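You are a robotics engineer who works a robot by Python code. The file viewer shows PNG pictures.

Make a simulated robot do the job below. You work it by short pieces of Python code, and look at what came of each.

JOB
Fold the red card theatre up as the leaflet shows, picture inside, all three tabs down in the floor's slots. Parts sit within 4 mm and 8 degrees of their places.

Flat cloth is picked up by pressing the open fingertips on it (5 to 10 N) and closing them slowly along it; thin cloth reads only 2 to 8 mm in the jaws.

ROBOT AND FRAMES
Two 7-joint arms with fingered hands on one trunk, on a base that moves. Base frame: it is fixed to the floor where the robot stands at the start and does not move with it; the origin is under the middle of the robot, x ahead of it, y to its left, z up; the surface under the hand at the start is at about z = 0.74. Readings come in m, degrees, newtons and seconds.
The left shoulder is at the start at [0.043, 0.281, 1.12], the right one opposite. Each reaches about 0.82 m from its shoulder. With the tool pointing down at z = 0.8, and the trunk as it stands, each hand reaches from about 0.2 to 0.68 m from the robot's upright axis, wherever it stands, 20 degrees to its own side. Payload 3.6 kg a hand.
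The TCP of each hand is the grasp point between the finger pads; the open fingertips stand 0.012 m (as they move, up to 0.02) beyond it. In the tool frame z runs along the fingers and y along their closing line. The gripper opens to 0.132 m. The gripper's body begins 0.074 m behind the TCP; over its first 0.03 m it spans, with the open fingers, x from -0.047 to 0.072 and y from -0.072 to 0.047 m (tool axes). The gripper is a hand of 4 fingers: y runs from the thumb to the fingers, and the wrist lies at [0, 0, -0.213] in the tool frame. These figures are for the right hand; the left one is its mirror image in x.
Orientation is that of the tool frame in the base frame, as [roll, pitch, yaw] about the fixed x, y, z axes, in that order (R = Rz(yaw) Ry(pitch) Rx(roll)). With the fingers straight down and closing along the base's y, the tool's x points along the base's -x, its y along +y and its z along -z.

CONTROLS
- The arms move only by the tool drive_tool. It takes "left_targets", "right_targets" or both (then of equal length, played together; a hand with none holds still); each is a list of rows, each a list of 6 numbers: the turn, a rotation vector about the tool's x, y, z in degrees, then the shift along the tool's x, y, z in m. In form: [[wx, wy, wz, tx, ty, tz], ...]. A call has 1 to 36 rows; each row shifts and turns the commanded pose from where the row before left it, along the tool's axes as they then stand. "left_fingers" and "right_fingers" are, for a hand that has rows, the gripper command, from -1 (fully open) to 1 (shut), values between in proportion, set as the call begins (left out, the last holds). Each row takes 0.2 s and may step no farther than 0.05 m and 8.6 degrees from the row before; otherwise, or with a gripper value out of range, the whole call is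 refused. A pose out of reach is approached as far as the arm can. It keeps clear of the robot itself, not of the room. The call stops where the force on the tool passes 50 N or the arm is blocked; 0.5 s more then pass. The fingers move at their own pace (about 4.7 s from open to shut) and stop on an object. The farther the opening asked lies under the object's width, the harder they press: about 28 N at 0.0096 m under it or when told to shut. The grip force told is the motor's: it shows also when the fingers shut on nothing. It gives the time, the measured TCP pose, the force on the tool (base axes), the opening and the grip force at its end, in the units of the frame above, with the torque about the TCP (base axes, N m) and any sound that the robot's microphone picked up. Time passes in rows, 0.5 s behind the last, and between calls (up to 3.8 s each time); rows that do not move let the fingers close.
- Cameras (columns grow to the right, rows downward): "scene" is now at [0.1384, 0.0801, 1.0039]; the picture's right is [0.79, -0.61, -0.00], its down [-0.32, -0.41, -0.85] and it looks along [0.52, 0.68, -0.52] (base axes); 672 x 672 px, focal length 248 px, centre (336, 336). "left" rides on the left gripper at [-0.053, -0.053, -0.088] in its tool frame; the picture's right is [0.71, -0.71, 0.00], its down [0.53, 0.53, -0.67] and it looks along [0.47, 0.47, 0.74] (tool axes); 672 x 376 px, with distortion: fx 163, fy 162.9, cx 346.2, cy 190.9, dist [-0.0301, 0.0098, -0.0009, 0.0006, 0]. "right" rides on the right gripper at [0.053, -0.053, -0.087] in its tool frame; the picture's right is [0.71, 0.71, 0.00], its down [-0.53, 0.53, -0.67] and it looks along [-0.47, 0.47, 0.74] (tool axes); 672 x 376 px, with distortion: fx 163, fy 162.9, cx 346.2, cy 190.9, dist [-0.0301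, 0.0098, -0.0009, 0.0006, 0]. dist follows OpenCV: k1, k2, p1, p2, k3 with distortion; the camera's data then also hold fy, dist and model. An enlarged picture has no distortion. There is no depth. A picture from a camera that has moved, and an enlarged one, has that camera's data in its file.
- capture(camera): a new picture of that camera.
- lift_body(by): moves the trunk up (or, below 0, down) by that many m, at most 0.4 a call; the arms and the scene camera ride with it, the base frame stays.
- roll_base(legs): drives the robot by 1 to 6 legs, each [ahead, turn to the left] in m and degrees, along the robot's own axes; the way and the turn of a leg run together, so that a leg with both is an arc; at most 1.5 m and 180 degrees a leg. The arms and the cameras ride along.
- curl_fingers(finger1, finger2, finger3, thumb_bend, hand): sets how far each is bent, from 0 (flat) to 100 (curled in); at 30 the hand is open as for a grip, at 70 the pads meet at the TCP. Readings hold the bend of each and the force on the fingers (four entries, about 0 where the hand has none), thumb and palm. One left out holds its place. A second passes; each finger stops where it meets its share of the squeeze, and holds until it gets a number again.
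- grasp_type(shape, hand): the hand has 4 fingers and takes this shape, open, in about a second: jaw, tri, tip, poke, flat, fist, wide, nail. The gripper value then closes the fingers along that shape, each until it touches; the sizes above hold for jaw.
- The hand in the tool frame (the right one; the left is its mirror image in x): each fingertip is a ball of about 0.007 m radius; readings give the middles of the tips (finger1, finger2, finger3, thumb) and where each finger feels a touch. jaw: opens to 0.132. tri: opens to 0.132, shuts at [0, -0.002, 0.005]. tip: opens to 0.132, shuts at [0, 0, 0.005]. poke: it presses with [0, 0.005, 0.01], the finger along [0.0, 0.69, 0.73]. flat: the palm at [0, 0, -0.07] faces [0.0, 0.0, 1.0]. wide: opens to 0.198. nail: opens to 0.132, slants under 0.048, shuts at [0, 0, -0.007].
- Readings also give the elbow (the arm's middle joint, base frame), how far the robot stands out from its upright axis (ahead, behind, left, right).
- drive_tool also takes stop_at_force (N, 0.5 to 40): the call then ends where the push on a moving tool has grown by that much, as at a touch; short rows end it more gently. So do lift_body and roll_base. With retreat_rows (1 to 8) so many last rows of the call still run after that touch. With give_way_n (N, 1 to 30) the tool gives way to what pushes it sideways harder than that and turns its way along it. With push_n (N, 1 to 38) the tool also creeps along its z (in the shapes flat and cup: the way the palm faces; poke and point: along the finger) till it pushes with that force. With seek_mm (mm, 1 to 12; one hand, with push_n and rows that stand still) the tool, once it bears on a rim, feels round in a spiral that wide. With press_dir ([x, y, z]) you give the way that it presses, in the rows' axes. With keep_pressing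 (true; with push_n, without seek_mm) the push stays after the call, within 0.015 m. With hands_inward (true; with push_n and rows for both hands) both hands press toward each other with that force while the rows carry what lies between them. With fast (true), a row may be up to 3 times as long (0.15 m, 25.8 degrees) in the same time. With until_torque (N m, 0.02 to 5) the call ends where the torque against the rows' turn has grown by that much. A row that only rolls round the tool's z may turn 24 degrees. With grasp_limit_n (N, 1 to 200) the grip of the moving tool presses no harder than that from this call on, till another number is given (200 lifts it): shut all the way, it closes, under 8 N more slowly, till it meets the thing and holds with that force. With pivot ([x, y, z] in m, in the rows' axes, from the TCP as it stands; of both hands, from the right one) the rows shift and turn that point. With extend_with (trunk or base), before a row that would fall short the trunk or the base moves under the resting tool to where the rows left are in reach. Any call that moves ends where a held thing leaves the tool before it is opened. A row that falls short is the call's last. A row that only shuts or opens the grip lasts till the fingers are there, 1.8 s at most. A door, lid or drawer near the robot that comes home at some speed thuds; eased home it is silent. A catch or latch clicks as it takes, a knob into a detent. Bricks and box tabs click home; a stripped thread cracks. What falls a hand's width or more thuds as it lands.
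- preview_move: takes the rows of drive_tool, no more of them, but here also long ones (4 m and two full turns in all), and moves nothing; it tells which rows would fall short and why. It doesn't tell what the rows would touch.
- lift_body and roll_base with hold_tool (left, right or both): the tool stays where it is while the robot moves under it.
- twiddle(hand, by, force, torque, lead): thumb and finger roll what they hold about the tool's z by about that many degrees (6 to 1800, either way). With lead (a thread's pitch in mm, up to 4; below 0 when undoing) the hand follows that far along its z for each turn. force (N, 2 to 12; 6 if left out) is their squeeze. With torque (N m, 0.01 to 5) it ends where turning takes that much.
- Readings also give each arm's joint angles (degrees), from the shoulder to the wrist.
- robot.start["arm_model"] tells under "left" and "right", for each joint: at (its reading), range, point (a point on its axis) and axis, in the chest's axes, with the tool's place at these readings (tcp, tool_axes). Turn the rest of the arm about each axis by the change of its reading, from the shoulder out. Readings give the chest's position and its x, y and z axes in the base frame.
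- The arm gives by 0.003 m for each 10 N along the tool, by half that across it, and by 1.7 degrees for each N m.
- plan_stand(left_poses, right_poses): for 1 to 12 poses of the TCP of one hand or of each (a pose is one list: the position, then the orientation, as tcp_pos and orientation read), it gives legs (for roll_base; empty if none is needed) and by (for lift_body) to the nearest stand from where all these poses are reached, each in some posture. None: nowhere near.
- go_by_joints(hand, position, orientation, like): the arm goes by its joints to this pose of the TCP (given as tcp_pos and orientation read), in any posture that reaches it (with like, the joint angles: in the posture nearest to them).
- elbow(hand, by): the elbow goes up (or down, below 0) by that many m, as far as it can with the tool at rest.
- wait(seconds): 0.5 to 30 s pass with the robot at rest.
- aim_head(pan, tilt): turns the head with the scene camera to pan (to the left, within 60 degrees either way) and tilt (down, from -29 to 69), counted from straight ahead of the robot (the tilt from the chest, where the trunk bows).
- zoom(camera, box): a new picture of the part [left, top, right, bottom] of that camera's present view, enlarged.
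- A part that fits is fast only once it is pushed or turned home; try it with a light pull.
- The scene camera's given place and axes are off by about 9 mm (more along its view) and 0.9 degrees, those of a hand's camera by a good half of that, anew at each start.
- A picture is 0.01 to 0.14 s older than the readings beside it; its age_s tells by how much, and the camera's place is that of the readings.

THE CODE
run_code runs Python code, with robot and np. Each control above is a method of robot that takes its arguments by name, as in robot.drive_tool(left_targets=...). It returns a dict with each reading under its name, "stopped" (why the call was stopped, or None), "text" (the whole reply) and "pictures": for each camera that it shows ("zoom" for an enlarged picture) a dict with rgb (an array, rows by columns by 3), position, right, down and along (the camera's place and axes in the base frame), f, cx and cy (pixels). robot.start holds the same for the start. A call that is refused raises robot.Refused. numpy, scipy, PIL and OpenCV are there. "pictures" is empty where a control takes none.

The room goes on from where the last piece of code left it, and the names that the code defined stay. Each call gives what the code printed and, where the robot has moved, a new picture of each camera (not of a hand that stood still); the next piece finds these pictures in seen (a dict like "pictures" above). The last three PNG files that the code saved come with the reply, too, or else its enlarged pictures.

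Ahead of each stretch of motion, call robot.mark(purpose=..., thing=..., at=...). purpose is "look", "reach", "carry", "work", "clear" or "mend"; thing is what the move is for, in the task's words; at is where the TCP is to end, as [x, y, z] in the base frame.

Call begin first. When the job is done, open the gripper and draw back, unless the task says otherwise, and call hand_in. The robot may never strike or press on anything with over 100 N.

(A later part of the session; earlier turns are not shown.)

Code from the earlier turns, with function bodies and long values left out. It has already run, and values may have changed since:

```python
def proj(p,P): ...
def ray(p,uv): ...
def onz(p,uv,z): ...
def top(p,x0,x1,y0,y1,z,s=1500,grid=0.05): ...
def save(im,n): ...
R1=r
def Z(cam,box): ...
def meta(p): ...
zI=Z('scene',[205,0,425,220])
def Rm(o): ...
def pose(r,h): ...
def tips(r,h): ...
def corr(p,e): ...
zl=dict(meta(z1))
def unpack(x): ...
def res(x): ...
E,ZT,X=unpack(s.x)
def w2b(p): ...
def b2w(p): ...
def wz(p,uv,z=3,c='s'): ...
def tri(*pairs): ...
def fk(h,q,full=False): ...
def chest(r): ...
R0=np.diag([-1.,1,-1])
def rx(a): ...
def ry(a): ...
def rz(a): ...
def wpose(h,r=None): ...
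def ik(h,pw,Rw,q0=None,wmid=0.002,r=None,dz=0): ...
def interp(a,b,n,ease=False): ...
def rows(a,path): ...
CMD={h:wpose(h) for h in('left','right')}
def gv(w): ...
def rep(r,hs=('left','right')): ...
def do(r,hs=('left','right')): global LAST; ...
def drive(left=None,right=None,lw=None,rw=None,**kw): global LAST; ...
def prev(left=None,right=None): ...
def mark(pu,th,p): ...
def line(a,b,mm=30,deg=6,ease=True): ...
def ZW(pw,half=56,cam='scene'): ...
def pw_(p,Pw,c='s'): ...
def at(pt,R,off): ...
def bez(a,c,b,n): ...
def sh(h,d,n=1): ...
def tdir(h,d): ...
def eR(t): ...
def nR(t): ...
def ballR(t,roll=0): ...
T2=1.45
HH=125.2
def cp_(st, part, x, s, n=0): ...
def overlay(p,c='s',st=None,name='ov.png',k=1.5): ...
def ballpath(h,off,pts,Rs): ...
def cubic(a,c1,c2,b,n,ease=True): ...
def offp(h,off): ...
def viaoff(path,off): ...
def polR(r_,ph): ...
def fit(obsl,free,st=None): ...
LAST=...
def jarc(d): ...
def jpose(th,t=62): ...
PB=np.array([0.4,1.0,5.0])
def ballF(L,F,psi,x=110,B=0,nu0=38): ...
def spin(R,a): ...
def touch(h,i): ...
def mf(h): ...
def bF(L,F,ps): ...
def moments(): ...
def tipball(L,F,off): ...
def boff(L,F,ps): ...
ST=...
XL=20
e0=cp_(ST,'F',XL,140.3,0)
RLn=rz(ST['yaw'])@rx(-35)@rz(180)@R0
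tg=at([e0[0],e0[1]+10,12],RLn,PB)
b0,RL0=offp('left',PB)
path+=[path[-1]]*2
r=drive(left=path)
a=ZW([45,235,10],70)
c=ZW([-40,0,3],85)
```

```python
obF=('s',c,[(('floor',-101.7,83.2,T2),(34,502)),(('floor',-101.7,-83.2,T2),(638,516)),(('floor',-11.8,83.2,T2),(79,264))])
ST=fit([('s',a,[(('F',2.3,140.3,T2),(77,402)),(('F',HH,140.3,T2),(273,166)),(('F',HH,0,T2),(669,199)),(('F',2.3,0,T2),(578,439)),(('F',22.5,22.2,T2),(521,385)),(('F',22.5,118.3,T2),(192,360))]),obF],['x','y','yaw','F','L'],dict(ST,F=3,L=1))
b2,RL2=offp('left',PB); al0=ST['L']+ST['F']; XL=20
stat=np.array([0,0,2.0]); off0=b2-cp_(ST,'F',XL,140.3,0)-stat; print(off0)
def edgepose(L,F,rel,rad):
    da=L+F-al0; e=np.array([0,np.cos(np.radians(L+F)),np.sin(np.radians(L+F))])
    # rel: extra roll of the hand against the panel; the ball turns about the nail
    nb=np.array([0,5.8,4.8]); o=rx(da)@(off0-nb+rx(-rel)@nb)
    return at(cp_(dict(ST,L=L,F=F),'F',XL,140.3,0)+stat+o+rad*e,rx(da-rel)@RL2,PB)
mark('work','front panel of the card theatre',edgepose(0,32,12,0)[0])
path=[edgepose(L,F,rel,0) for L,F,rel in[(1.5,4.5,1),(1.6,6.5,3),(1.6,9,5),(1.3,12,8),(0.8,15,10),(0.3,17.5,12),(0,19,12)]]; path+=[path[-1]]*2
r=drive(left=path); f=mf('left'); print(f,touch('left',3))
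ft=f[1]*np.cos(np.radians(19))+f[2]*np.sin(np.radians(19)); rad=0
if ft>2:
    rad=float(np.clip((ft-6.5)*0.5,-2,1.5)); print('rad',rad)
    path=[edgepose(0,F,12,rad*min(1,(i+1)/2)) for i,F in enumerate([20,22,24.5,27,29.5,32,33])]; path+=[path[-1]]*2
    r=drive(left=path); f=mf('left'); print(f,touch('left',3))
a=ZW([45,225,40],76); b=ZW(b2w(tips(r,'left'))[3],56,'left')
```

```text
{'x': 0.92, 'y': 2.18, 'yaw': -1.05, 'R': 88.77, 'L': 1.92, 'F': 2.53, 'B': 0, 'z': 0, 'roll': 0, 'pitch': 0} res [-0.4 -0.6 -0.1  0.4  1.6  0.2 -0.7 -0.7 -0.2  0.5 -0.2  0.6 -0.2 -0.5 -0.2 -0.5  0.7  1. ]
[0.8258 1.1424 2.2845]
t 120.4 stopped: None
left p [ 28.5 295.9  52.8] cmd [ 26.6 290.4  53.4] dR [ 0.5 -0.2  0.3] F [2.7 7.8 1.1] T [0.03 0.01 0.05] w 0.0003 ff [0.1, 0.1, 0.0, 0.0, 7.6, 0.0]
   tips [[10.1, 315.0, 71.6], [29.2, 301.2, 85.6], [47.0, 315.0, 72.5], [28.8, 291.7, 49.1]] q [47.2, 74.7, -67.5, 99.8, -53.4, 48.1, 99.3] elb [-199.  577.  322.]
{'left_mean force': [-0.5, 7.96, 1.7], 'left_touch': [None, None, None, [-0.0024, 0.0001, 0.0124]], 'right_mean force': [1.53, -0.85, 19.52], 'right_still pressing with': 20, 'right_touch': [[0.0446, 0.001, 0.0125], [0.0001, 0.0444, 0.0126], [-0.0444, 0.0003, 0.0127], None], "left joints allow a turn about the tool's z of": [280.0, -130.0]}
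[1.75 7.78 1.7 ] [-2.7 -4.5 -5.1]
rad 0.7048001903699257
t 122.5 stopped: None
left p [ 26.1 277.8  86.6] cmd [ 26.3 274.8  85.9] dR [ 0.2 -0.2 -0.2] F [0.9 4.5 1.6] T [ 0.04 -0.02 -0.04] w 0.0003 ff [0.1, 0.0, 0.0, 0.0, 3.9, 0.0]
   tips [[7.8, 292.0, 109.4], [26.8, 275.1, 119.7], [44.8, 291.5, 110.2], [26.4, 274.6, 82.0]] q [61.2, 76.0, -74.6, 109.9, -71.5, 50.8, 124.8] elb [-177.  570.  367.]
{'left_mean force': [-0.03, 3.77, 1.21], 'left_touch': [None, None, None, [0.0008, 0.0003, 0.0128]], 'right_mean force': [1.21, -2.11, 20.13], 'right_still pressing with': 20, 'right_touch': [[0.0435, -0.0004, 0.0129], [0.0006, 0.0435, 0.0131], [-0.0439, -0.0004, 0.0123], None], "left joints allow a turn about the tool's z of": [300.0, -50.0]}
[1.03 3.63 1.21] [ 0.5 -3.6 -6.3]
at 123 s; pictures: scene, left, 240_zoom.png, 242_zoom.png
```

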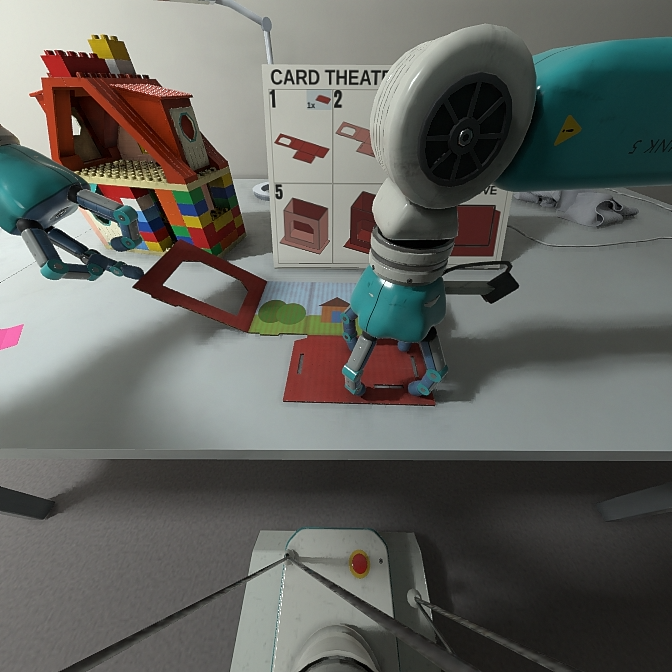

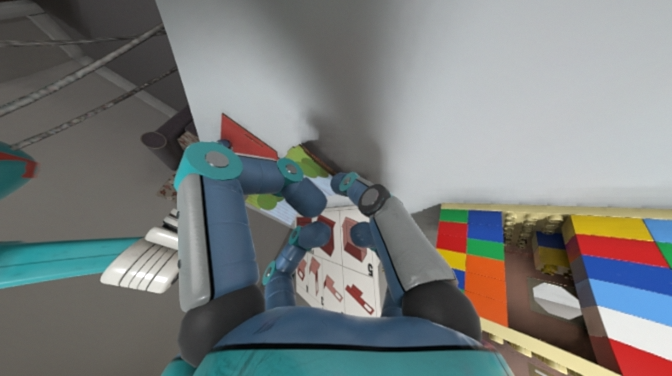

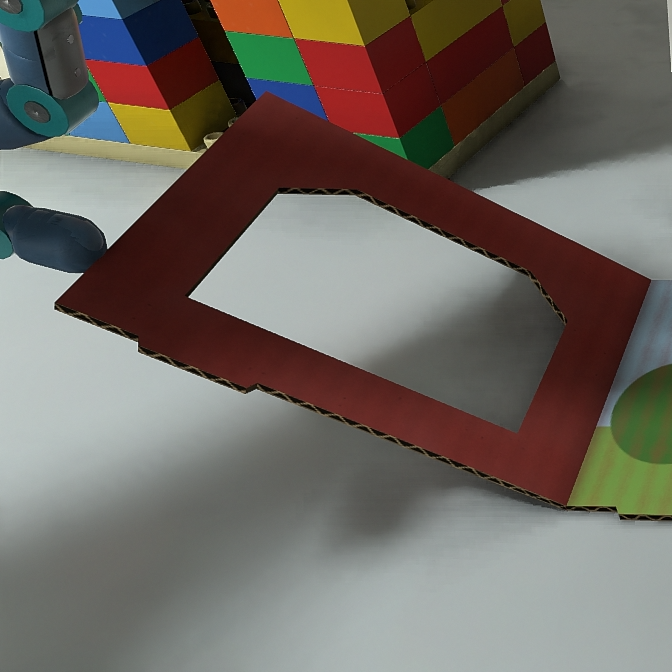

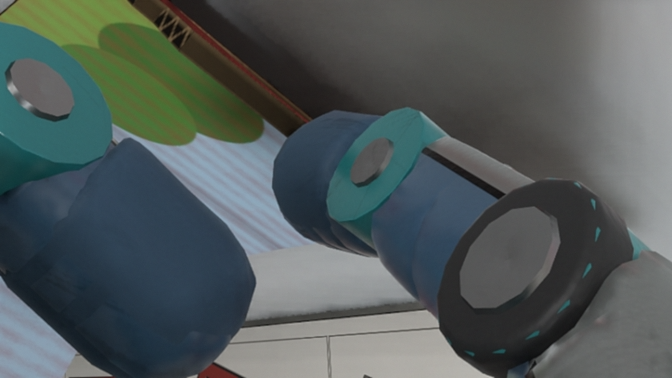

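```python
def seg(F0,F1,rel0,rel1,r0,r1,n=7):
    ts=[0.5*t+0.5*(3*t*t-2*t**3) for t in np.arange(1,n+1)/n]
    path=[edgepose(0,F0+(F1-F0)*t,rel0+(rel1-rel0)*t,r0+(r1-r0)*min(1,0.6+t*0.6)) for t in ts]; path+=[path[-1]]*2
    drive(left=path); f=mf('left'); al=np.radians(F1)
    ft=f[1]*np.cos(al)+f[2]*np.sin(al); fn=f[1]*np.sin(al)-f[2]*np.cos(al); print(f,touch('left',3),'ft,fn',round(ft,2),round(fn,2)); return ft
mark('work','front panel of the card theatre',edgepose(0,60,20,-1)[0])
ft=seg(33,46,12,16,rad,-1.3); rad=-1.3
if ft>2:
    r1=rad+float(np.clip((ft-6.0)*0.45,-1.5,1.5)); seg(46,60,16,20,rad,r1); rad=r1
a=ZW([45,190,60],80); b=ZW(b2w(tips(LAST,'left'))[3],56,'left'); c=ZW([-40,0,3],85)
```

```text
t 124.8 stopped: None
left p [ 27.5 256.5 110. ] cmd [ 25.9 252.5 109.6] dR [0.2 0.  0.1] F [1.9 6.1 4.9] T [ 0.08 -0.01  0.02] w 0.0003 ff [0.1, 0.0, 0.1, 0.0, 8.1, 0.0]
   tips [[9.2, 266.9, 134.8], [28.4, 248.8, 142.3], [46.2, 266.5, 135.4], [27.8, 254.1, 105.0]] q [70.2, 72.5, -77.0, 113.8, -80.5, 58.3, 141.0] elb [-146.  549.  385.]
{'left_mean force': [-0.84, 6.42, 5.18], 'left_touch': [None, None, None, [-0.0012, 0.0011, 0.0131]], 'right_mean force': [0.32, -1.74, 19.84], 'right_still pressing with': 20, 'right_touch': [[0.04, -0.0015, 0.0125], [0.0014, 0.0434, 0.0125], [-0.0426, -0.0003, 0.0133], None], "left joints allow a turn about the tool's z of": [310.0, -30.0]}
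[0.99 6.4  5.18] [-1.5 -3.4 -6.7] ft,fn 8.17 1.01
t 127.1 stopped: None
left p [ 26.5 227.1 133.7] cmd [ 25.4 225.2 131.4] dR [-0.  -0.2  0.1] F [1.4 5.2 5.7] T [ 0.05 -0.06  0.02] w 0.0003 ff [0.1, 0.0, 0.0, 0.0, 6.9, 0.1]
   tips [[8.1, 233.2, 159.8], [27.2, 214.0, 164.2], [45.1, 232.6, 160.5], [25.9, 225.7, 127.1]] q [78.8, 65.4, -78.9, 115.4, -86.1, 68.3, 154.8] elb [-114.  516.  401.]
{'left_mean force': [-0.23, 4.68, 6.27], 'left_touch': [None, None, None, [-0.0001, 0.0001, 0.0131]], 'right_mean force': [1.49, 1.22, 18.89], 'right_still pressing with': 20, 'right_touch': [[0.0426, -0.001, 0.0119], [0.0011, 0.0424, 0.0129], [-0.0421, -0.0006, 0.0131], None], "left joints allow a turn about the tool's z of": [320.0, -10.0]}
[1.09 4.56 6.27] [ 0.5 -1.3 -6.2] ft,fn 7.71 0.81
at 127 s; pictures: scene, left, 247_zoom.png, 249_zoom.png, 251_zoom.png
```

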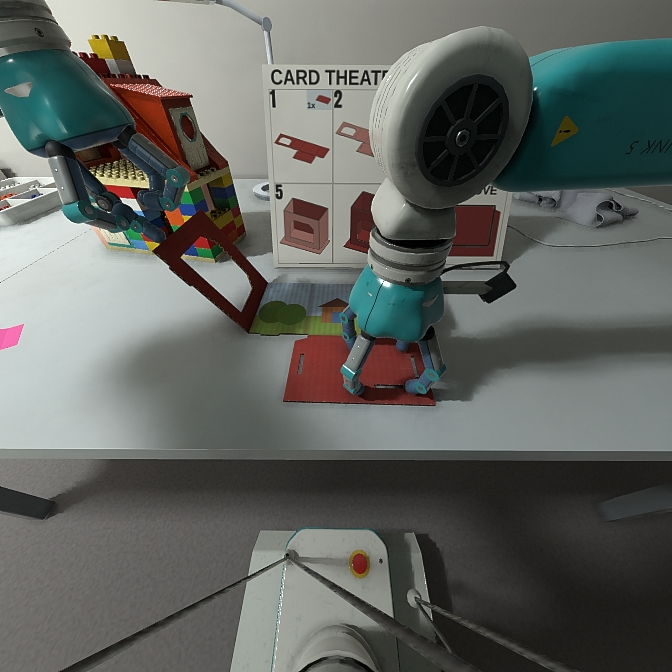

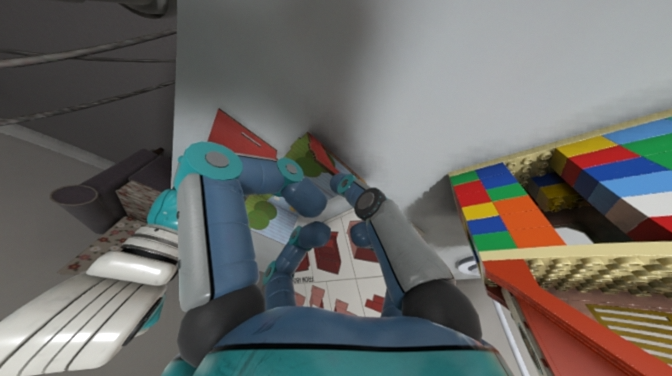

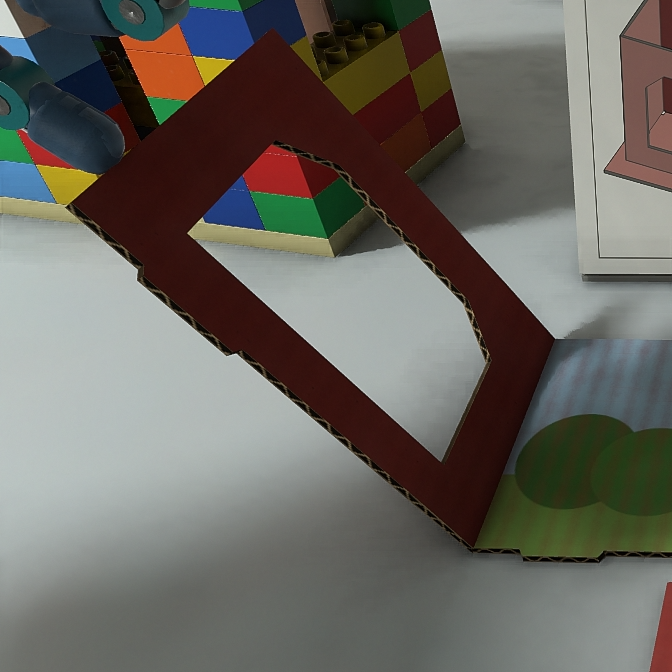

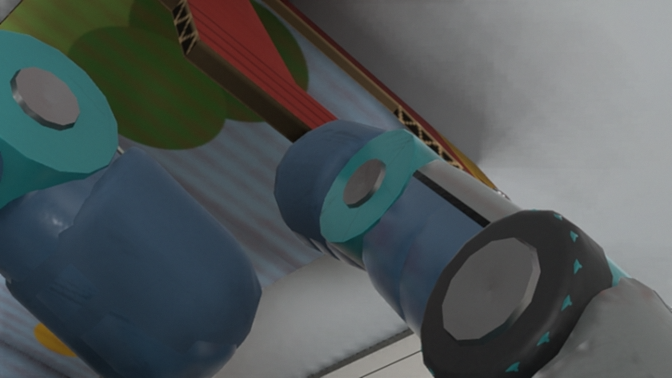

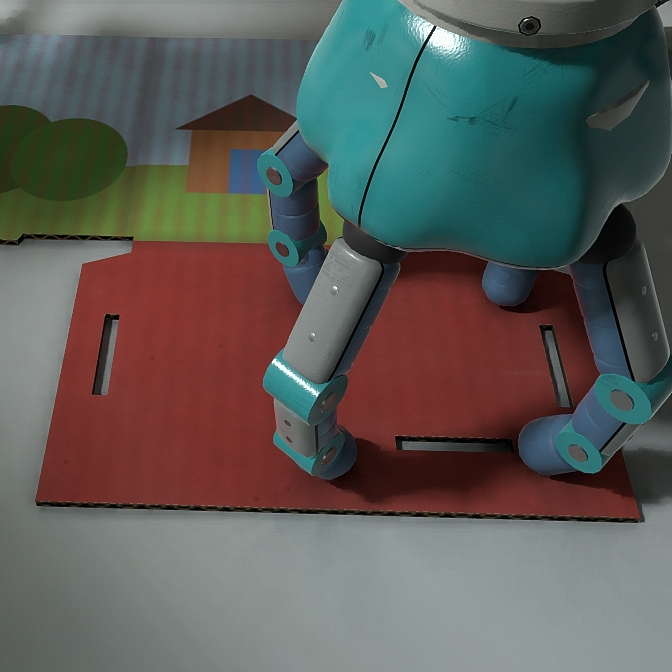

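```python
obF=('s',c,[(('floor',-101.7,83.2,T2),(36,502)),(('floor',-101.7,-83.2,T2),(639,518)),(('floor',-11.8,83.2,T2),(82,263))])
path=[edgepose(0,F,rel,r_) for F,rel,r_ in((58,19,rad+1),(53,17,rad+1),(47,16,rad+1),(42,14,rad+3))]
ST=fit([('s',a,[(('F',2.3,140.3,T2),(70,203)),(('F',HH,140.3,T2),(272,27)),(('F',HH,0,T2),(554,340)),(('F',22.5,118.3,T2),(187,233))]),obF],['x','y','yaw','F','L'],dict(ST,F=60,L=0))
F1=np.array([-73,0,5.])
def RJ(t,yaw=0,lean=0): return rz(ST['yaw'])@rx(t)@ry(lean)@rz(90+yaw)@R0
tg=at([93,318,50],RJ(-55),F1)
path+=interp(path[-1],tg,15,True)
print([round(float(np.linalg.norm(x[:3])),1) for x in rows(CMD['left'],path)],tg[0])
mark('reach','front panel of the card theatre',tg[0])
drive(left=path)
do(robot.grasp_type(shape='jaw',hand='left'),['left'])
a=ZW([60,240,40],80)
```

```text
{'x': 0.5, 'y': 1.38, 'yaw': -1.2, 'R': 88.77, 'L': 0.26, 'F': 58.95, 'B': 0, 'z': 0, 'roll': 0, 'pitch': 0} res [ 0.8 -0.9 -0.8  0.7  1.5  0.3 -0.5 -0.  -0.9 -0.4  0.5 -1.  -0.5  2.1]
[1.0, 3.0, 5.0, 3.0, 3.8, 4.9, 5.8, 6.6, 7.1, 7.6, 7.8, 7.9, 7.8, 7.6, 7.1, 6.6, 5.8, 4.9, 3.8] [ 92.2066 280.233  112.666 ]
t 131.4 stopped: None
left p [ 91.  280.6 113.1] cmd [ 92.2 280.2 112.7] dR [-0.3  0.1 -0.1] F [ 0.1  1.3 -0.2] T [-0.02  0.02  0.02] w 0.0003 ff [0.1, 0.0, 0.0, 0.0, 0.0, 0.0]
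   tips [[92.4, 313.1, 113.3], [72.6, 302.9, 129.3], [91.4, 292.4, 144.0], [89.2, 276.0, 110.5]] q [45.4, 64.2, -50.2, 83.6, -48.7, 65.0, 6.3] elb [-173.  554.  287.]
{'right_still pressing with': 20, 'right_touch': [[0.0463, -0.0012, 0.0121], [0.0008, 0.0424, 0.0128], [-0.0438, -0.0017, 0.0126], None], "left joints allow a turn about the tool's z of": [190.0, -220.0]}
t 132.3 stopped: None
left p [ 90.9 280.6 113.2] cmd [ 92.2 280.2 112.7] dR [-0.1  0.1  0.1] F [-0.4  0.4 -0.7] T [ 0.    0.   -0.03] w 0.1312 ff [0.1, 0.0, 0.1, 0.0, 0.1, 0.0]
   tips [[91.7, 316.0, 52.3], [19.9, 277.4, 110.4], [90.2, 236.1, 167.1], [161.4, 274.4, 109.0]] q [45.4, 64.3, -50.2, 83.7, -48.7, 64.9, 6.4] elb [-171.  552.  290.]
{'right_still pressing with': 20, 'right_touch': [[0.0459, -0.0001, 0.0125], None, [-0.0446, 0.0004, 0.0129], None]}
at 132 s; pictures: scene, left, 256_zoom.png
```

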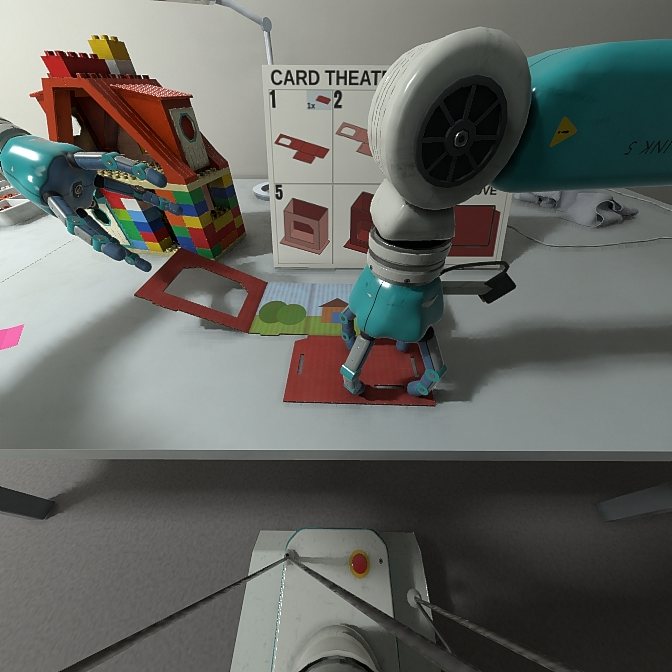

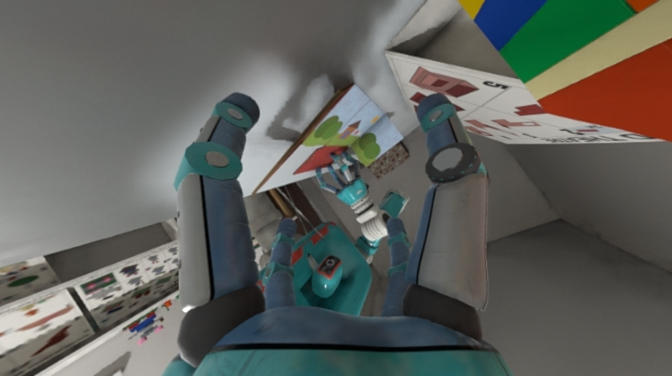

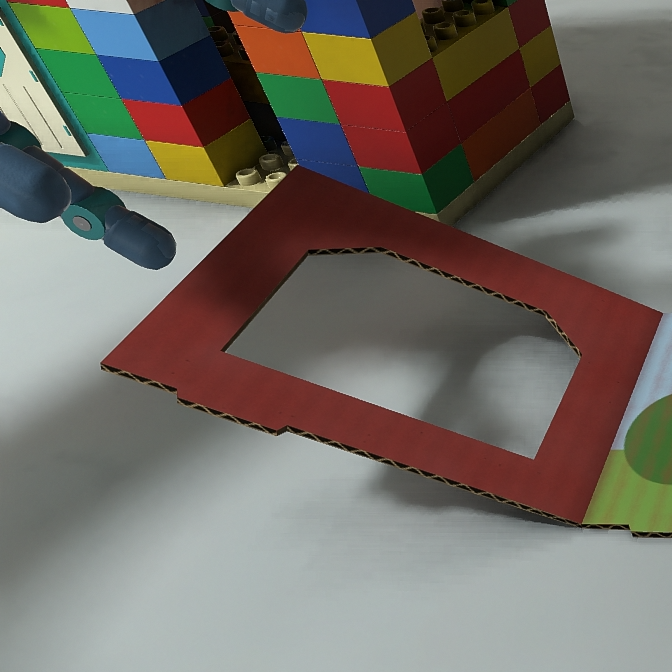

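```python
ST=fit([('s',a,[(('F',2.3,140.3,T2),(102,364)),(('F',HH,140.3,T2),(297,165)),(('F',HH,0,T2),(663,313)),(('F',22.5,118.3,T2),(221,350)),(('F',22.5,22.2,T2),(535,459))]),obF],['x','y','yaw','F','L'],dict(ST,F=28,L=0))
def facepose(L,F,t,lean=0,ds=0,dn=0,yaw=0):
    s=136-7*np.radians(max(0,L+F+t-90))+ds
    return at(cp_(dict(ST,L=L,F=F),'F',88,s,-T2-7-dn),RJ(-t,yaw,lean),F1)
Fr=ST['F']
pA=[facepose(0,Fr,56,0,30,16),facepose(0,Fr,57,0,18,9),facepose(0,Fr,58,0,7,5),facepose(0,Fr,58,0,1,2)]+[facepose(L,F,t) for L,F,t in[(1,Fr+2,57),(3,34,56),(6,39,54),(9,45,51),(12,50,48),(17,54,45),(23,56,42),(28,57,40),(30,57.5,39)]]
pB=[facepose(L,F,t,le) for L,F,t,le in[(33,58,38,0),(38,59,36,-1),(44,60,33,-2),(50,61.5,30,-3),(56,63,27,-4),(62,65,24,-5),(68,67,21,-6),(74,69,18,-7),(80,71,15,-8),(85,73,13,-8),(88.5,74.5,12,-8),(90,76,12,-8)]]
pC=[facepose(90,F,t,-8) for F,t in[(80,11),(85,10),(90,10)]]
t=robot.preview_move(left_targets=rows(CMD['left'],pA+pB+pC))['text']; print(t)
mark('work','left side wall of the card theatre',pB[-1][0])
r=drive(left=pA+[pA[-1]]*2); print(mf('left'),touch('left',0))
a=ZW([50,150,80],85); b=ZW(b2w(tips(LAST,'left'))[0],70,'left')
```

```text
{'x': 0.58, 'y': 1.11, 'yaw': -1.33, 'R': 88.77, 'L': 0.44, 'F': 25.68, 'B': 0, 'z': 0, 'roll': 0, 'pitch': 0} res [-0.8 -1.5  0.6  1.3  1.5  0.7 -0.5  0.5 -1.1 -0.1 -0.5 -1.3  0.8 -0.7  0.3  1.6]
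every row is in reach
left fingertips at the last pose, as now bent (base frame): [[0.527, 0.455, 0.83], [0.477, 0.368, 0.832], [0.563, 0.321, 0.854], [0.612, 0.407, 0.852]]
t 135.5 stopped: None
left p [ 90.7 100.2 221.2] cmd [ 90.9  99.  222.4] dR [ 0.3 -0.   0.2] F [-0.   1.3 -0.8] T [0.06 0.02 0.01] w 0.1318 ff [0.6, 0.0, 0.0, 0.0, 0.0, 0.0]
   tips [[91.8, 153.4, 172.8], [17.3, 97.9, 216.7], [88.8, 40.6, 262.7], [163.0, 95.7, 217.7]] q [77.0, 52.7, -64.1, 97.7, -69.9, 60.6, 53.7] elb [-73. 469. 374.]
{'left_mean force': [-0.32, 0.8, -0.07], 'left_touch': [[-0.0668, -0.0011, 0.0093], None, None, None], 'right_mean force': [-0.94, -1.1, 19.75], 'right_still pressing with': 20, 'right_touch': [[0.0443, -0.0007, 0.0122], [0.0017, 0.044, 0.013], [-0.0425, -0.0013, 0.0136], None], "left joints allow a turn about the tool's z of": [230.0, -190.0]}
[-0.08  0.86 -0.07] [ 1.  -6.9 -0.6]
at 136 s; pictures: scene, left, 261_zoom.png, 263_zoom.png
```

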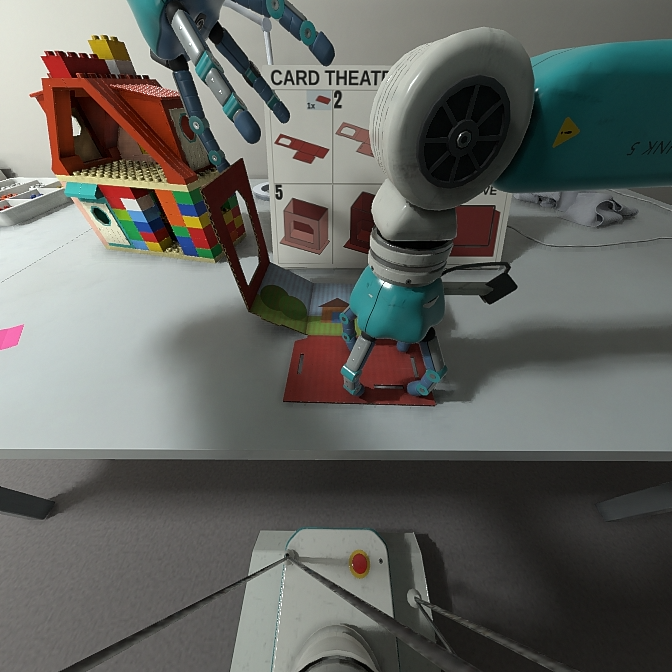

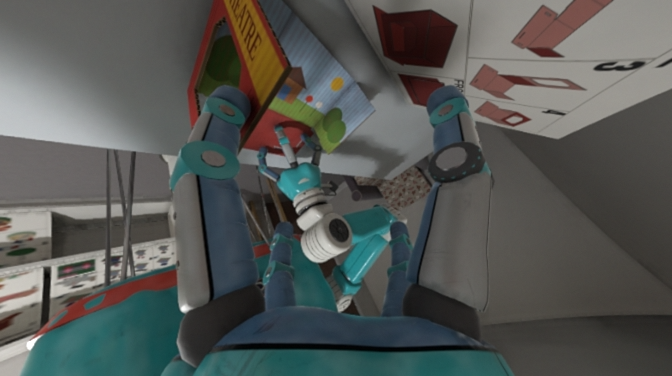

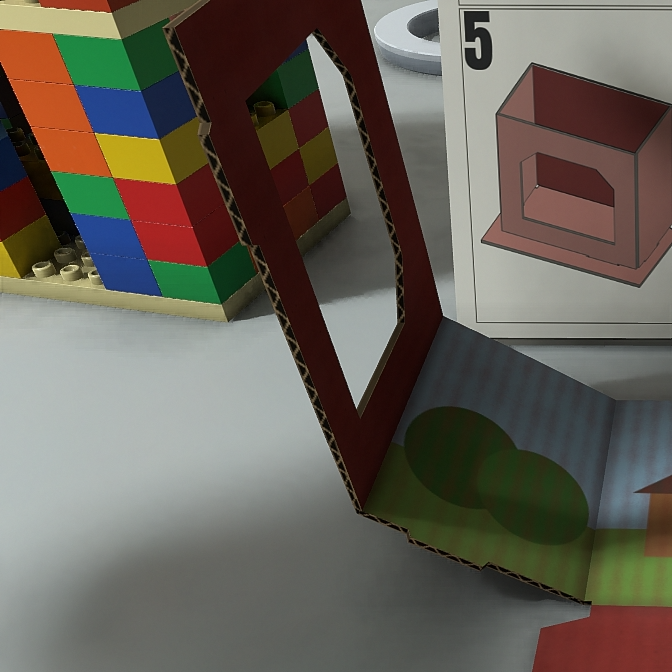

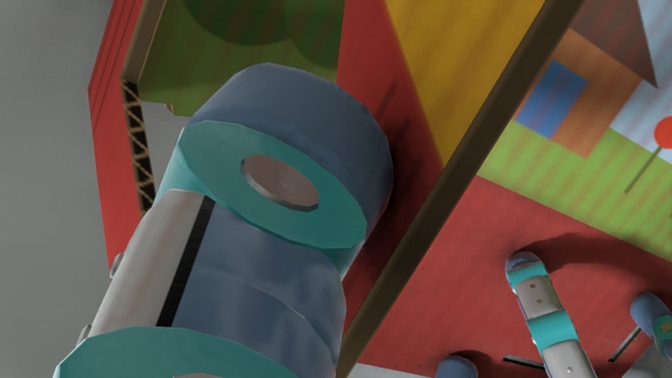

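```python
ST=fit([('s',a,[(('F',2.3,140.3,T2),(173,29)),(('F',2.3,140.3,-T2),(163,28)),(('F',22.5,118.3,T2),(246,99)),(('F',HH,0,T2),(443,316)),(('floor',-11.8,83.2,T2),(540,628))]),obF],['x','y','yaw','F','L'],dict(ST,F=57,L=30))
def local(part,p,st=None):
    st=st or ST; o=cp_(st,part,0,0,0); A=np.stack([cp_(st,part,*v)-o for v in np.eye(3)],1); return np.linalg.solve(A,np.array(p)-o).round(1)
lc=local('F',b2w(tips(LAST,'left'))[0]); print(lc,local('F',offp('left',F1)[0]))
if 122<lc[1]<139:
    r=drive(left=pB+[pB[-1]]*2); print(mf('left'),touch('left',0))
    a=ZW([50,30,60],80); b=ZW(b2w(tips(LAST,'left'))[0],90,'left')
```

```text
{'x': 0.7, 'y': 1.32, 'yaw': -1.28, 'R': 88.77, 'L': 29.99, 'F': 56.66, 'B': 0, 'z': 0, 'roll': 0, 'pitch': 0} res [ 1.6 -2.2 -1.  -0.5 -0.9  1.5  1.8  3.7  0.1  1.1 -1.  -1.4  0.1 -1.3 -0.2  1.5]
[ 87.6 132.   -7. ] [ 88.  131.6  -6.2]
t 138.4 stopped: None
left p [  84.3 -118.   138.8] cmd [  85.1 -120.7  140.1] dR [ 0.   0.1 -0.3] F [0. 0. 1.] T [0.06 0.   0.  ] w 0.1321 ff [0.7, 0.0, 0.0, 0.0, 0.0, 0.0]
   tips [[87.3, -47.2, 119.1], [12.4, -119.4, 123.3], [82.3, -189.9, 149.1], [156.6, -118.9, 144.1]] q [97.4, 4.4, -82.8, 61.1, -88.8, 67.5, 75.6] elb [-45. 193. 390.]
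{'left_mean force': [-0.18, -0.66, 0.45], 'left_touch': [[-0.0732, 0.0012, 0.0108], None, None, None], 'right_mean force': [-0.28, -0.63, 20.01], 'right_still pressing with': 20, 'right_touch': [[0.0444, -0.0011, 0.0134], [0.0007, 0.0438, 0.0135], [-0.0442, -0.002, 0.0127], None], "left joints allow a turn about the tool's z of": [190.0, -90.0]}
[-0.36 -0.58  0.45] [-0.8 -1.5 -6.1]
at 138 s; pictures: scene, left, 267_zoom.png, 269_zoom.png
```

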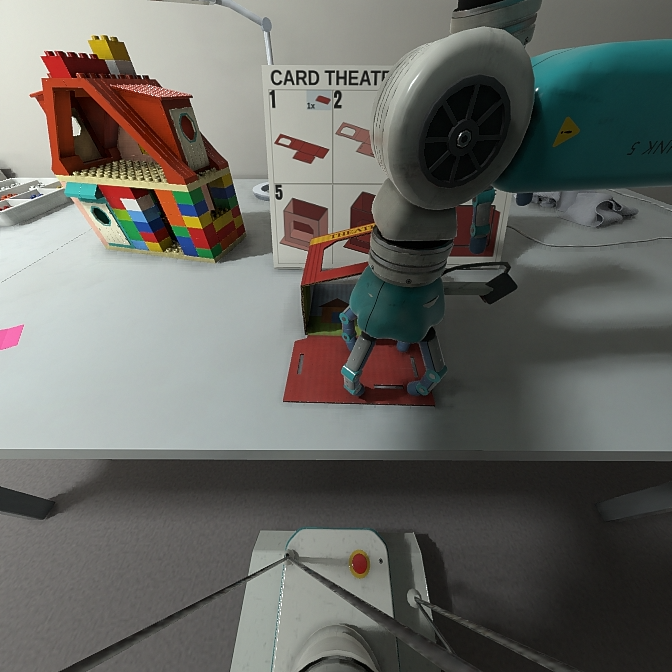

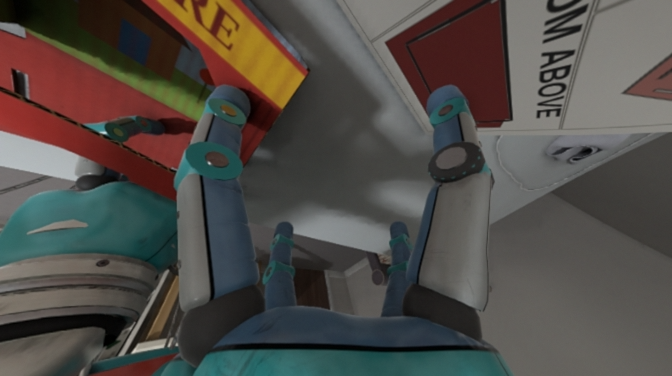

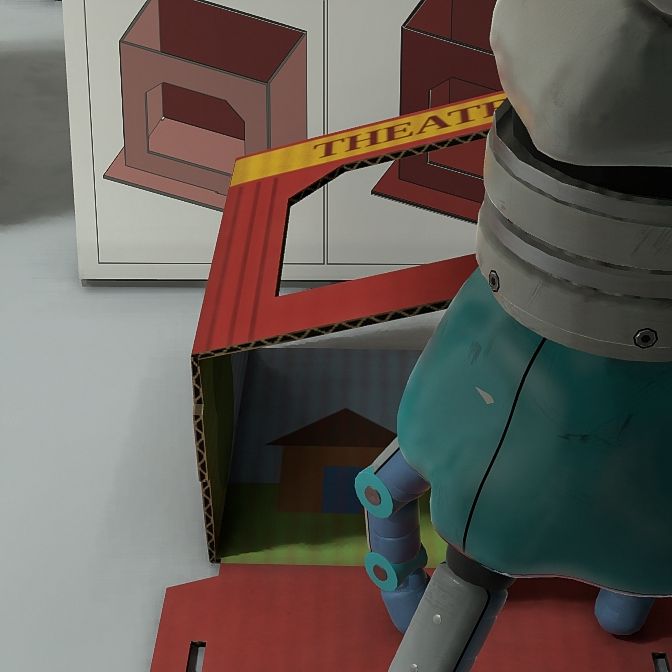

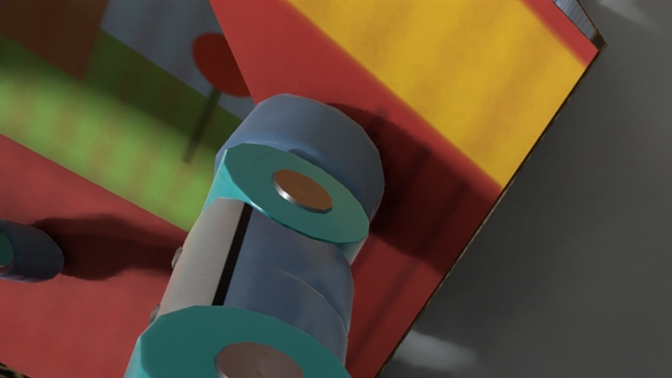

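```python
Fe=(('F',2.3,0,-T2),('F',2.3,88,-T2))
ST=fit([('s',a,[(('F',22.5,22.2,-T2),(275,296)),(('F',82.5,22.2,-T2),(288,200)),Fe+((446,300),),(('L',2.3,80.1,-T2),(191,356)),(('floor',-11.8,83.2,T2),(167,587)),(('floor',-33.6,72.4,T2),(191,641))]),obF],['x','y','yaw','F','L'],dict(ST,F=76,L=90))
print(local('F',b2w(tips(LAST,'left'))[0]),local('F',offp('left',F1)[0]))
d_=Z('right',[0,60,336,250])
overlay(d_,'r',name='o1.png',k=1.5); overlay(b,'l',name='o2.png',k=1.5); save(d_['rgb'],'o3.png')
```

```text
{'x': 0.72, 'y': 1.09, 'yaw': -1.4, 'R': 88.77, 'L': 91.29, 'F': 73.71, 'B': 0, 'z': 0, 'roll': 0, 'pitch': 0} res [ 0.4  1.6  0.8 -0.7  0.4 -1.   1.6 -0.3  1.1  0.4 -0.4 -0.7 -2.   0.4 -0.8  0.5  1.1]
[ 87.7 120.2  -6.7] [ 87.9 123.5  -6.8]
at 138 s; pictures: o1.png, o2.png, o3.png
```

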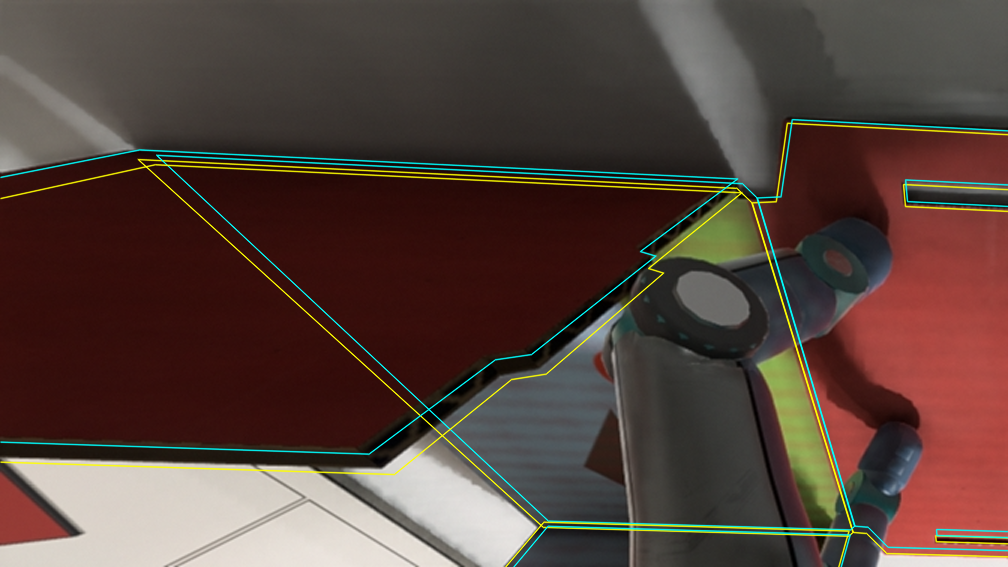

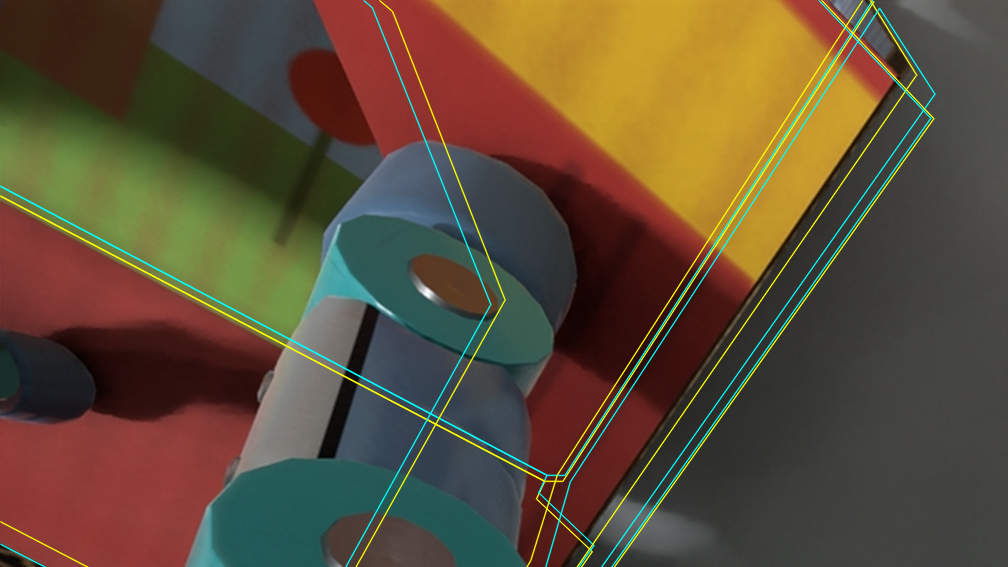

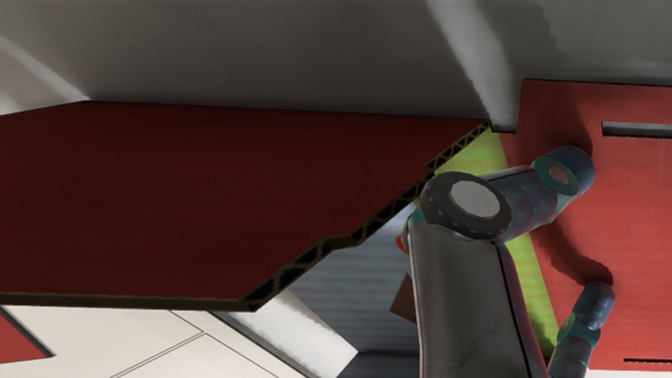

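```python
b4,RL4=offp('left',F1); lc=local('F',b4)
def fp(L,F,dt): return at(cp_(dict(ST,L=L,F=F),'F',lc[0],lc[1]-7*np.radians(L+F-165-dt),lc[2]),rx(dt)@RL4,F1)
path=[fp(L,F,dt) for L,F,dt in[(91.2,75.5,0.5),(91,79,1.5),(90.8,83,2.5),(90.6,86.3,3.5),(90.5,88,4),(90.5,88.3,4)]]
mark('work','front panel of the card theatre',path[-1][0])
r=drive(left=path+[path[-1]]*2); print(mf('left'),touch('left',0))
def intool(p,uv,r,h,ax,val,c='s'):
    o,d=ray(corr(p,E[c]),uv); tp,R=pose(r,h); o=R.T@(o-tp)*1000; d=R.T@d
    return (o+d*(val-o[ax])/d[ax]).round(1)
print([intool(zI,uv,R1,'right',0,v) for uv,v in(((57,110),9),((50,280),8),((593,112),9),((613,285),8))])
print(intool(zl,(200,265),robot.start,'left',1,0),intool(zl,(362,262),robot.start,'left',0,0))
a=ZW([50,30,60],80); b=ZW(b2w(tips(LAST,'left'))[0],120,'left'); d_=Z('right',[0,90,336,280])
```

```text
t 140.8 stopped: None
left p [  84.1 -124.4  104.9] cmd [  85.  -125.4  106. ] dR [ 0.1  0.2 -0.3] F [-0.3  1.2  1.2] T [ 0.05 -0.    0.02] w 0.1321 ff [0.6, 0.0, 0.0, 0.0, 0.0, 0.0]
   tips [[87.1, -52.4, 90.3], [12.2, -124.7, 89.4], [82.1, -196.8, 110.0], [156.5, -125.8, 110.0]] q [93.3, -2.6, -80.4, 52.1, -94.9, 71.5, 72.5] elb [-57. 167. 361.]
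{'left_mean force': [0.09, -0.49, 0.4], 'left_touch': [[-0.0744, 0.0003, 0.0114], None, None, None], 'right_mean force': [-0.7, -1.9, 19.73], 'right_still pressing with': 20, 'right_touch': [[0.0445, -0.0008, 0.0128], None, [-0.044, -0.0001, 0.0133], None], "left joints allow a turn about the tool's z of": [140.0, -100.0]}
[-0.05 -0.5   0.4 ] [ 0.2  0.1 -6.8]
[array([  9. ,  57.6, -40. ]), array([  8. ,  68.1, -13.6]), array([  9. , -58.8, -40.1]), array([  8. , -68.8, -13.2])]
[ 34.2   0.  -78.7] [ -0.  -37.5 -77. ]
at 141 s; pictures: scene, left, 274_zoom.png, 276_zoom.png, 277_zoom.png
```

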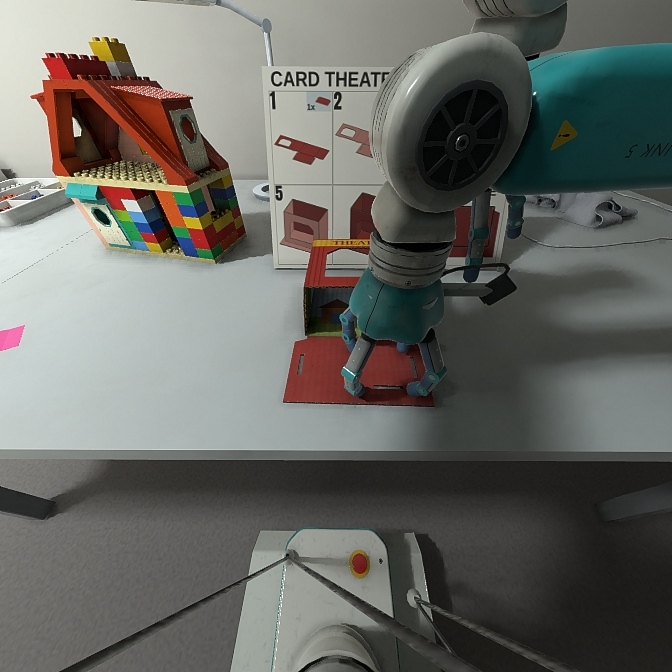

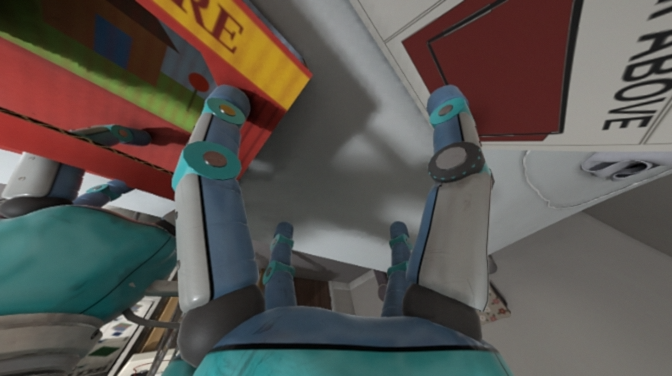

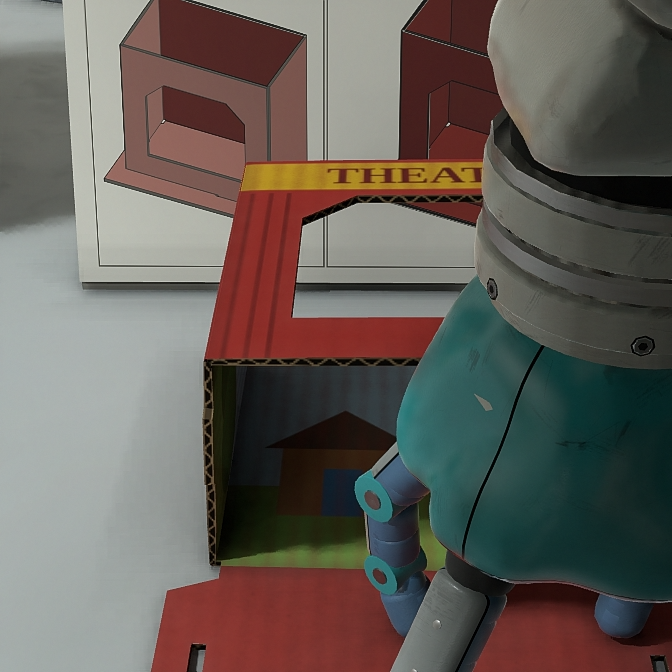

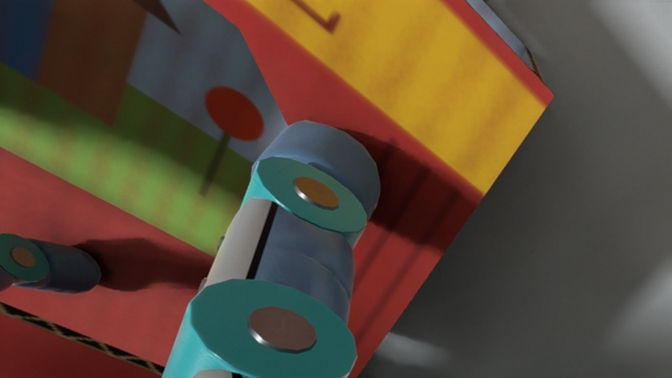

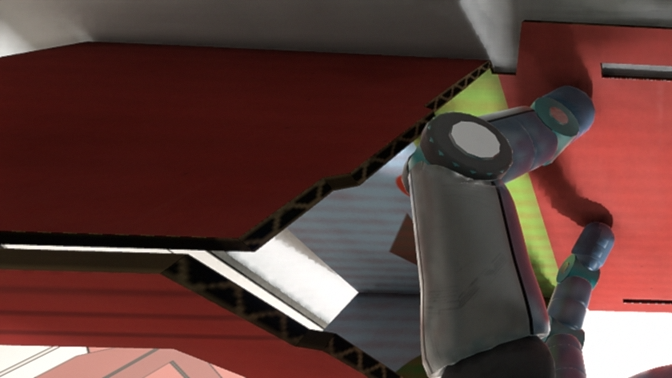

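```python
ST=fit([('s',a,[(('F',22.5,22.2,-T2),(291,318)),(('F',82.5,22.2,-T2),(302,218)),Fe+((410,359),),(('L',2.3,80.1,-T2),(203,362)),(('floor',-11.8,83.2,T2),(167,590)),(('floor',-33.6,72.4,T2),(190,645))]),obF],['x','y','yaw','F','L'],dict(ST,F=88,L=90))
def finger_pts(tip):
    rr=np.hypot(tip[0],tip[1]); u=np.array([tip[0],tip[1],0])/rr; z=np.array([0,0,1.])
    sl=np.radians(np.interp(rr,[7,17,43,73,106],[46,42,22,-14,-45]))
    d=np.array([rr+19*np.sin(sl),tip[2]-19*np.cos(sl)]); b=np.array([36,-78.]); l1,l2=44,28.6
    D=np.linalg.norm(d-b); e=(d-b)/D; x=min(l1,(l1*l1-l2*l2+D*D)/(2*D)); m=b+e*x+np.array([e[1],-e[0]])*np.sqrt(l1*l1-x*x)
    o=[]
    for p,q,r0,r1 in((b,m,10,10),(m,d,10,9),(d,np.array([rr,tip[2]]),8,7)):
        for t in np.linspace(0,1,7): s=p*(1-t)+q*t; o.append([*(u*s[0]+z*s[1]),r0*(1-t)+r1*t])
    return np.array(o)
def hand_pts(h,ps,w):
    r_=w/2+7; S=[finger_pts(np.array(t)) for t in([r_,0,5],[0,r_,5],[-r_,0,5],[0,-r_,5])]
    sx=1 if h=='right' else -1
    S.append(np.array([[0,0,-112,45],[0,0,-150,40],[0,0,-213,62],[sx*58,-58,-95,24],[sx*45,-45,-120,20]]))
    S=np.vstack(S); S[:,:3]=ps[0]+S[:,:3]@ps[1].T; return S
def card_pts(st,parts=('back','R','L','F')):
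    o=[]
    for p in parts:
        lo,hi={'back':(-70,70),'R':(0,78.3),'L':(0,80),'F':(0,140.3)}[p]
        O_=cp_(st,p,0,0); ex=cp_(st,p,1,0)-O_; es=cp_(st,p,0,1)-O_
        for x in np.linspace(0,125,32):
            for s in np.linspace(lo,hi,int((hi-lo)/4)+1):
                if p=='F' and 22.5<x<98 and 22.2<s<118.3 and x-82.5<min(s-22.2,118.3-s): continue
                o.append(O_+x*ex+s*es)
    return np.array(o)
def clr(S,Pc): return float((np.linalg.norm(S[:,None,:3]-Pc[None,:,:3],axis=2)-S[:,3:4]-(Pc[None,:,3] if Pc.shape[1]>3 else 1.5)).min())
F3R=np.array([-43,0,5.])
RRf=ry(-24)@rz(8)@R0
tgt=cp_(ST,'F',12,124,-T2-7); print(tgt)
tg=at(tgt+[0,0,12],RRf,F3R)
s_=(CMD['right'][0]+[0,0,14],CMD['right'][1])
path=[(CMD['right'][0]+[0,0,6],CMD['right'][1]),s_]+cubic(s_,s_[0]+[-25,0,35],tg[0]+[-45,0,12],tg,11)
Pc=card_pts(ST); SL=hand_pts('left',wpose('left'),132)
print([(round(clr(hand_pts('right',p,72),Pc)),round(clr(hand_pts('right',p,72),SL))) for p in path])
t=robot.preview_move(right_targets=rows(CMD['right'],path))['text']; print(t)
```

```text
{'x': 0.6, 'y': 1.23, 'yaw': -1.35, 'R': 88.77, 'L': 93.76, 'F': 84.85, 'B': 0, 'z': 0, 'roll': 0, 'pitch': 0} res [ 0.3  0.5  0.5  1.1  0.6 -0.8  0.6 -0.3  1.3  1.3 -1.1 -1.  -1.4  0.2 -0.6 -0.   1.5]
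[ 11.2082 -58.0479  92.8283]
[(3, 30), (3, 26), (9, 30), (12, 35), (17, 42), (20, 49), (22, 54), (20, 55), (16, 51), (15, 47), (14, 39), (13, 31), (12, 25)]
every row is in reach
right fingertips at the last pose, as now bent (base frame): [[0.383, 0.399, 0.804], [0.401, 0.454, 0.819], [0.454, 0.432, 0.839], [0.435, 0.376, 0.824]]
at 141 s; pictures: scene
```

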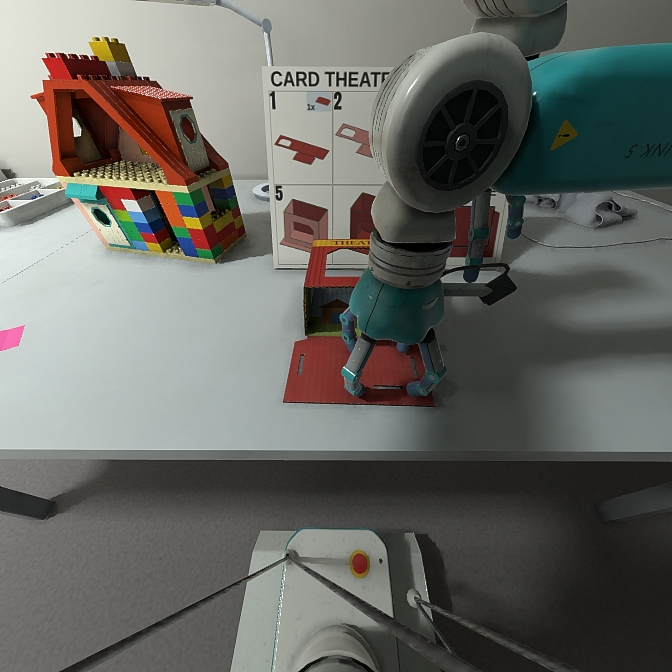

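```python
mark('reach','front panel of the card theatre',tg[0])
drive(right=path)
a=ZW([50,0,60],80); d_=ZW(tgt,110,'right')
```

```text
t 143.9 stopped: None
right p [-30.6 -64.1  86.5] cmd [-29.7 -64.   92.1] dR [-0.3 -0.2  0. ] F [ 0.7 -0.   0. ] T [ 0.01 -0.01  0.01] w 0.0718 ff [0.0, 0.0, 0.0, 0.0, 0.1, 0.0]
   tips [[-66.5, -70.1, 64.4], [-34.0, -21.7, 79.4], [10.0, -58.7, 98.3], [-22.7, -107.3, 84.6]] q [50.4, 26.9, -62.0, 128.8, -145.9, 112.3, 170.6] elb [-102. -340.  193.]
{'left_touch': [[-0.0748, 0.0007, 0.0113], None, None, None], "right joints allow a turn about the tool's z of": [0.0, -360.0]}
at 144 s; pictures: scene, right, 283_zoom.png, 285_zoom.png
```

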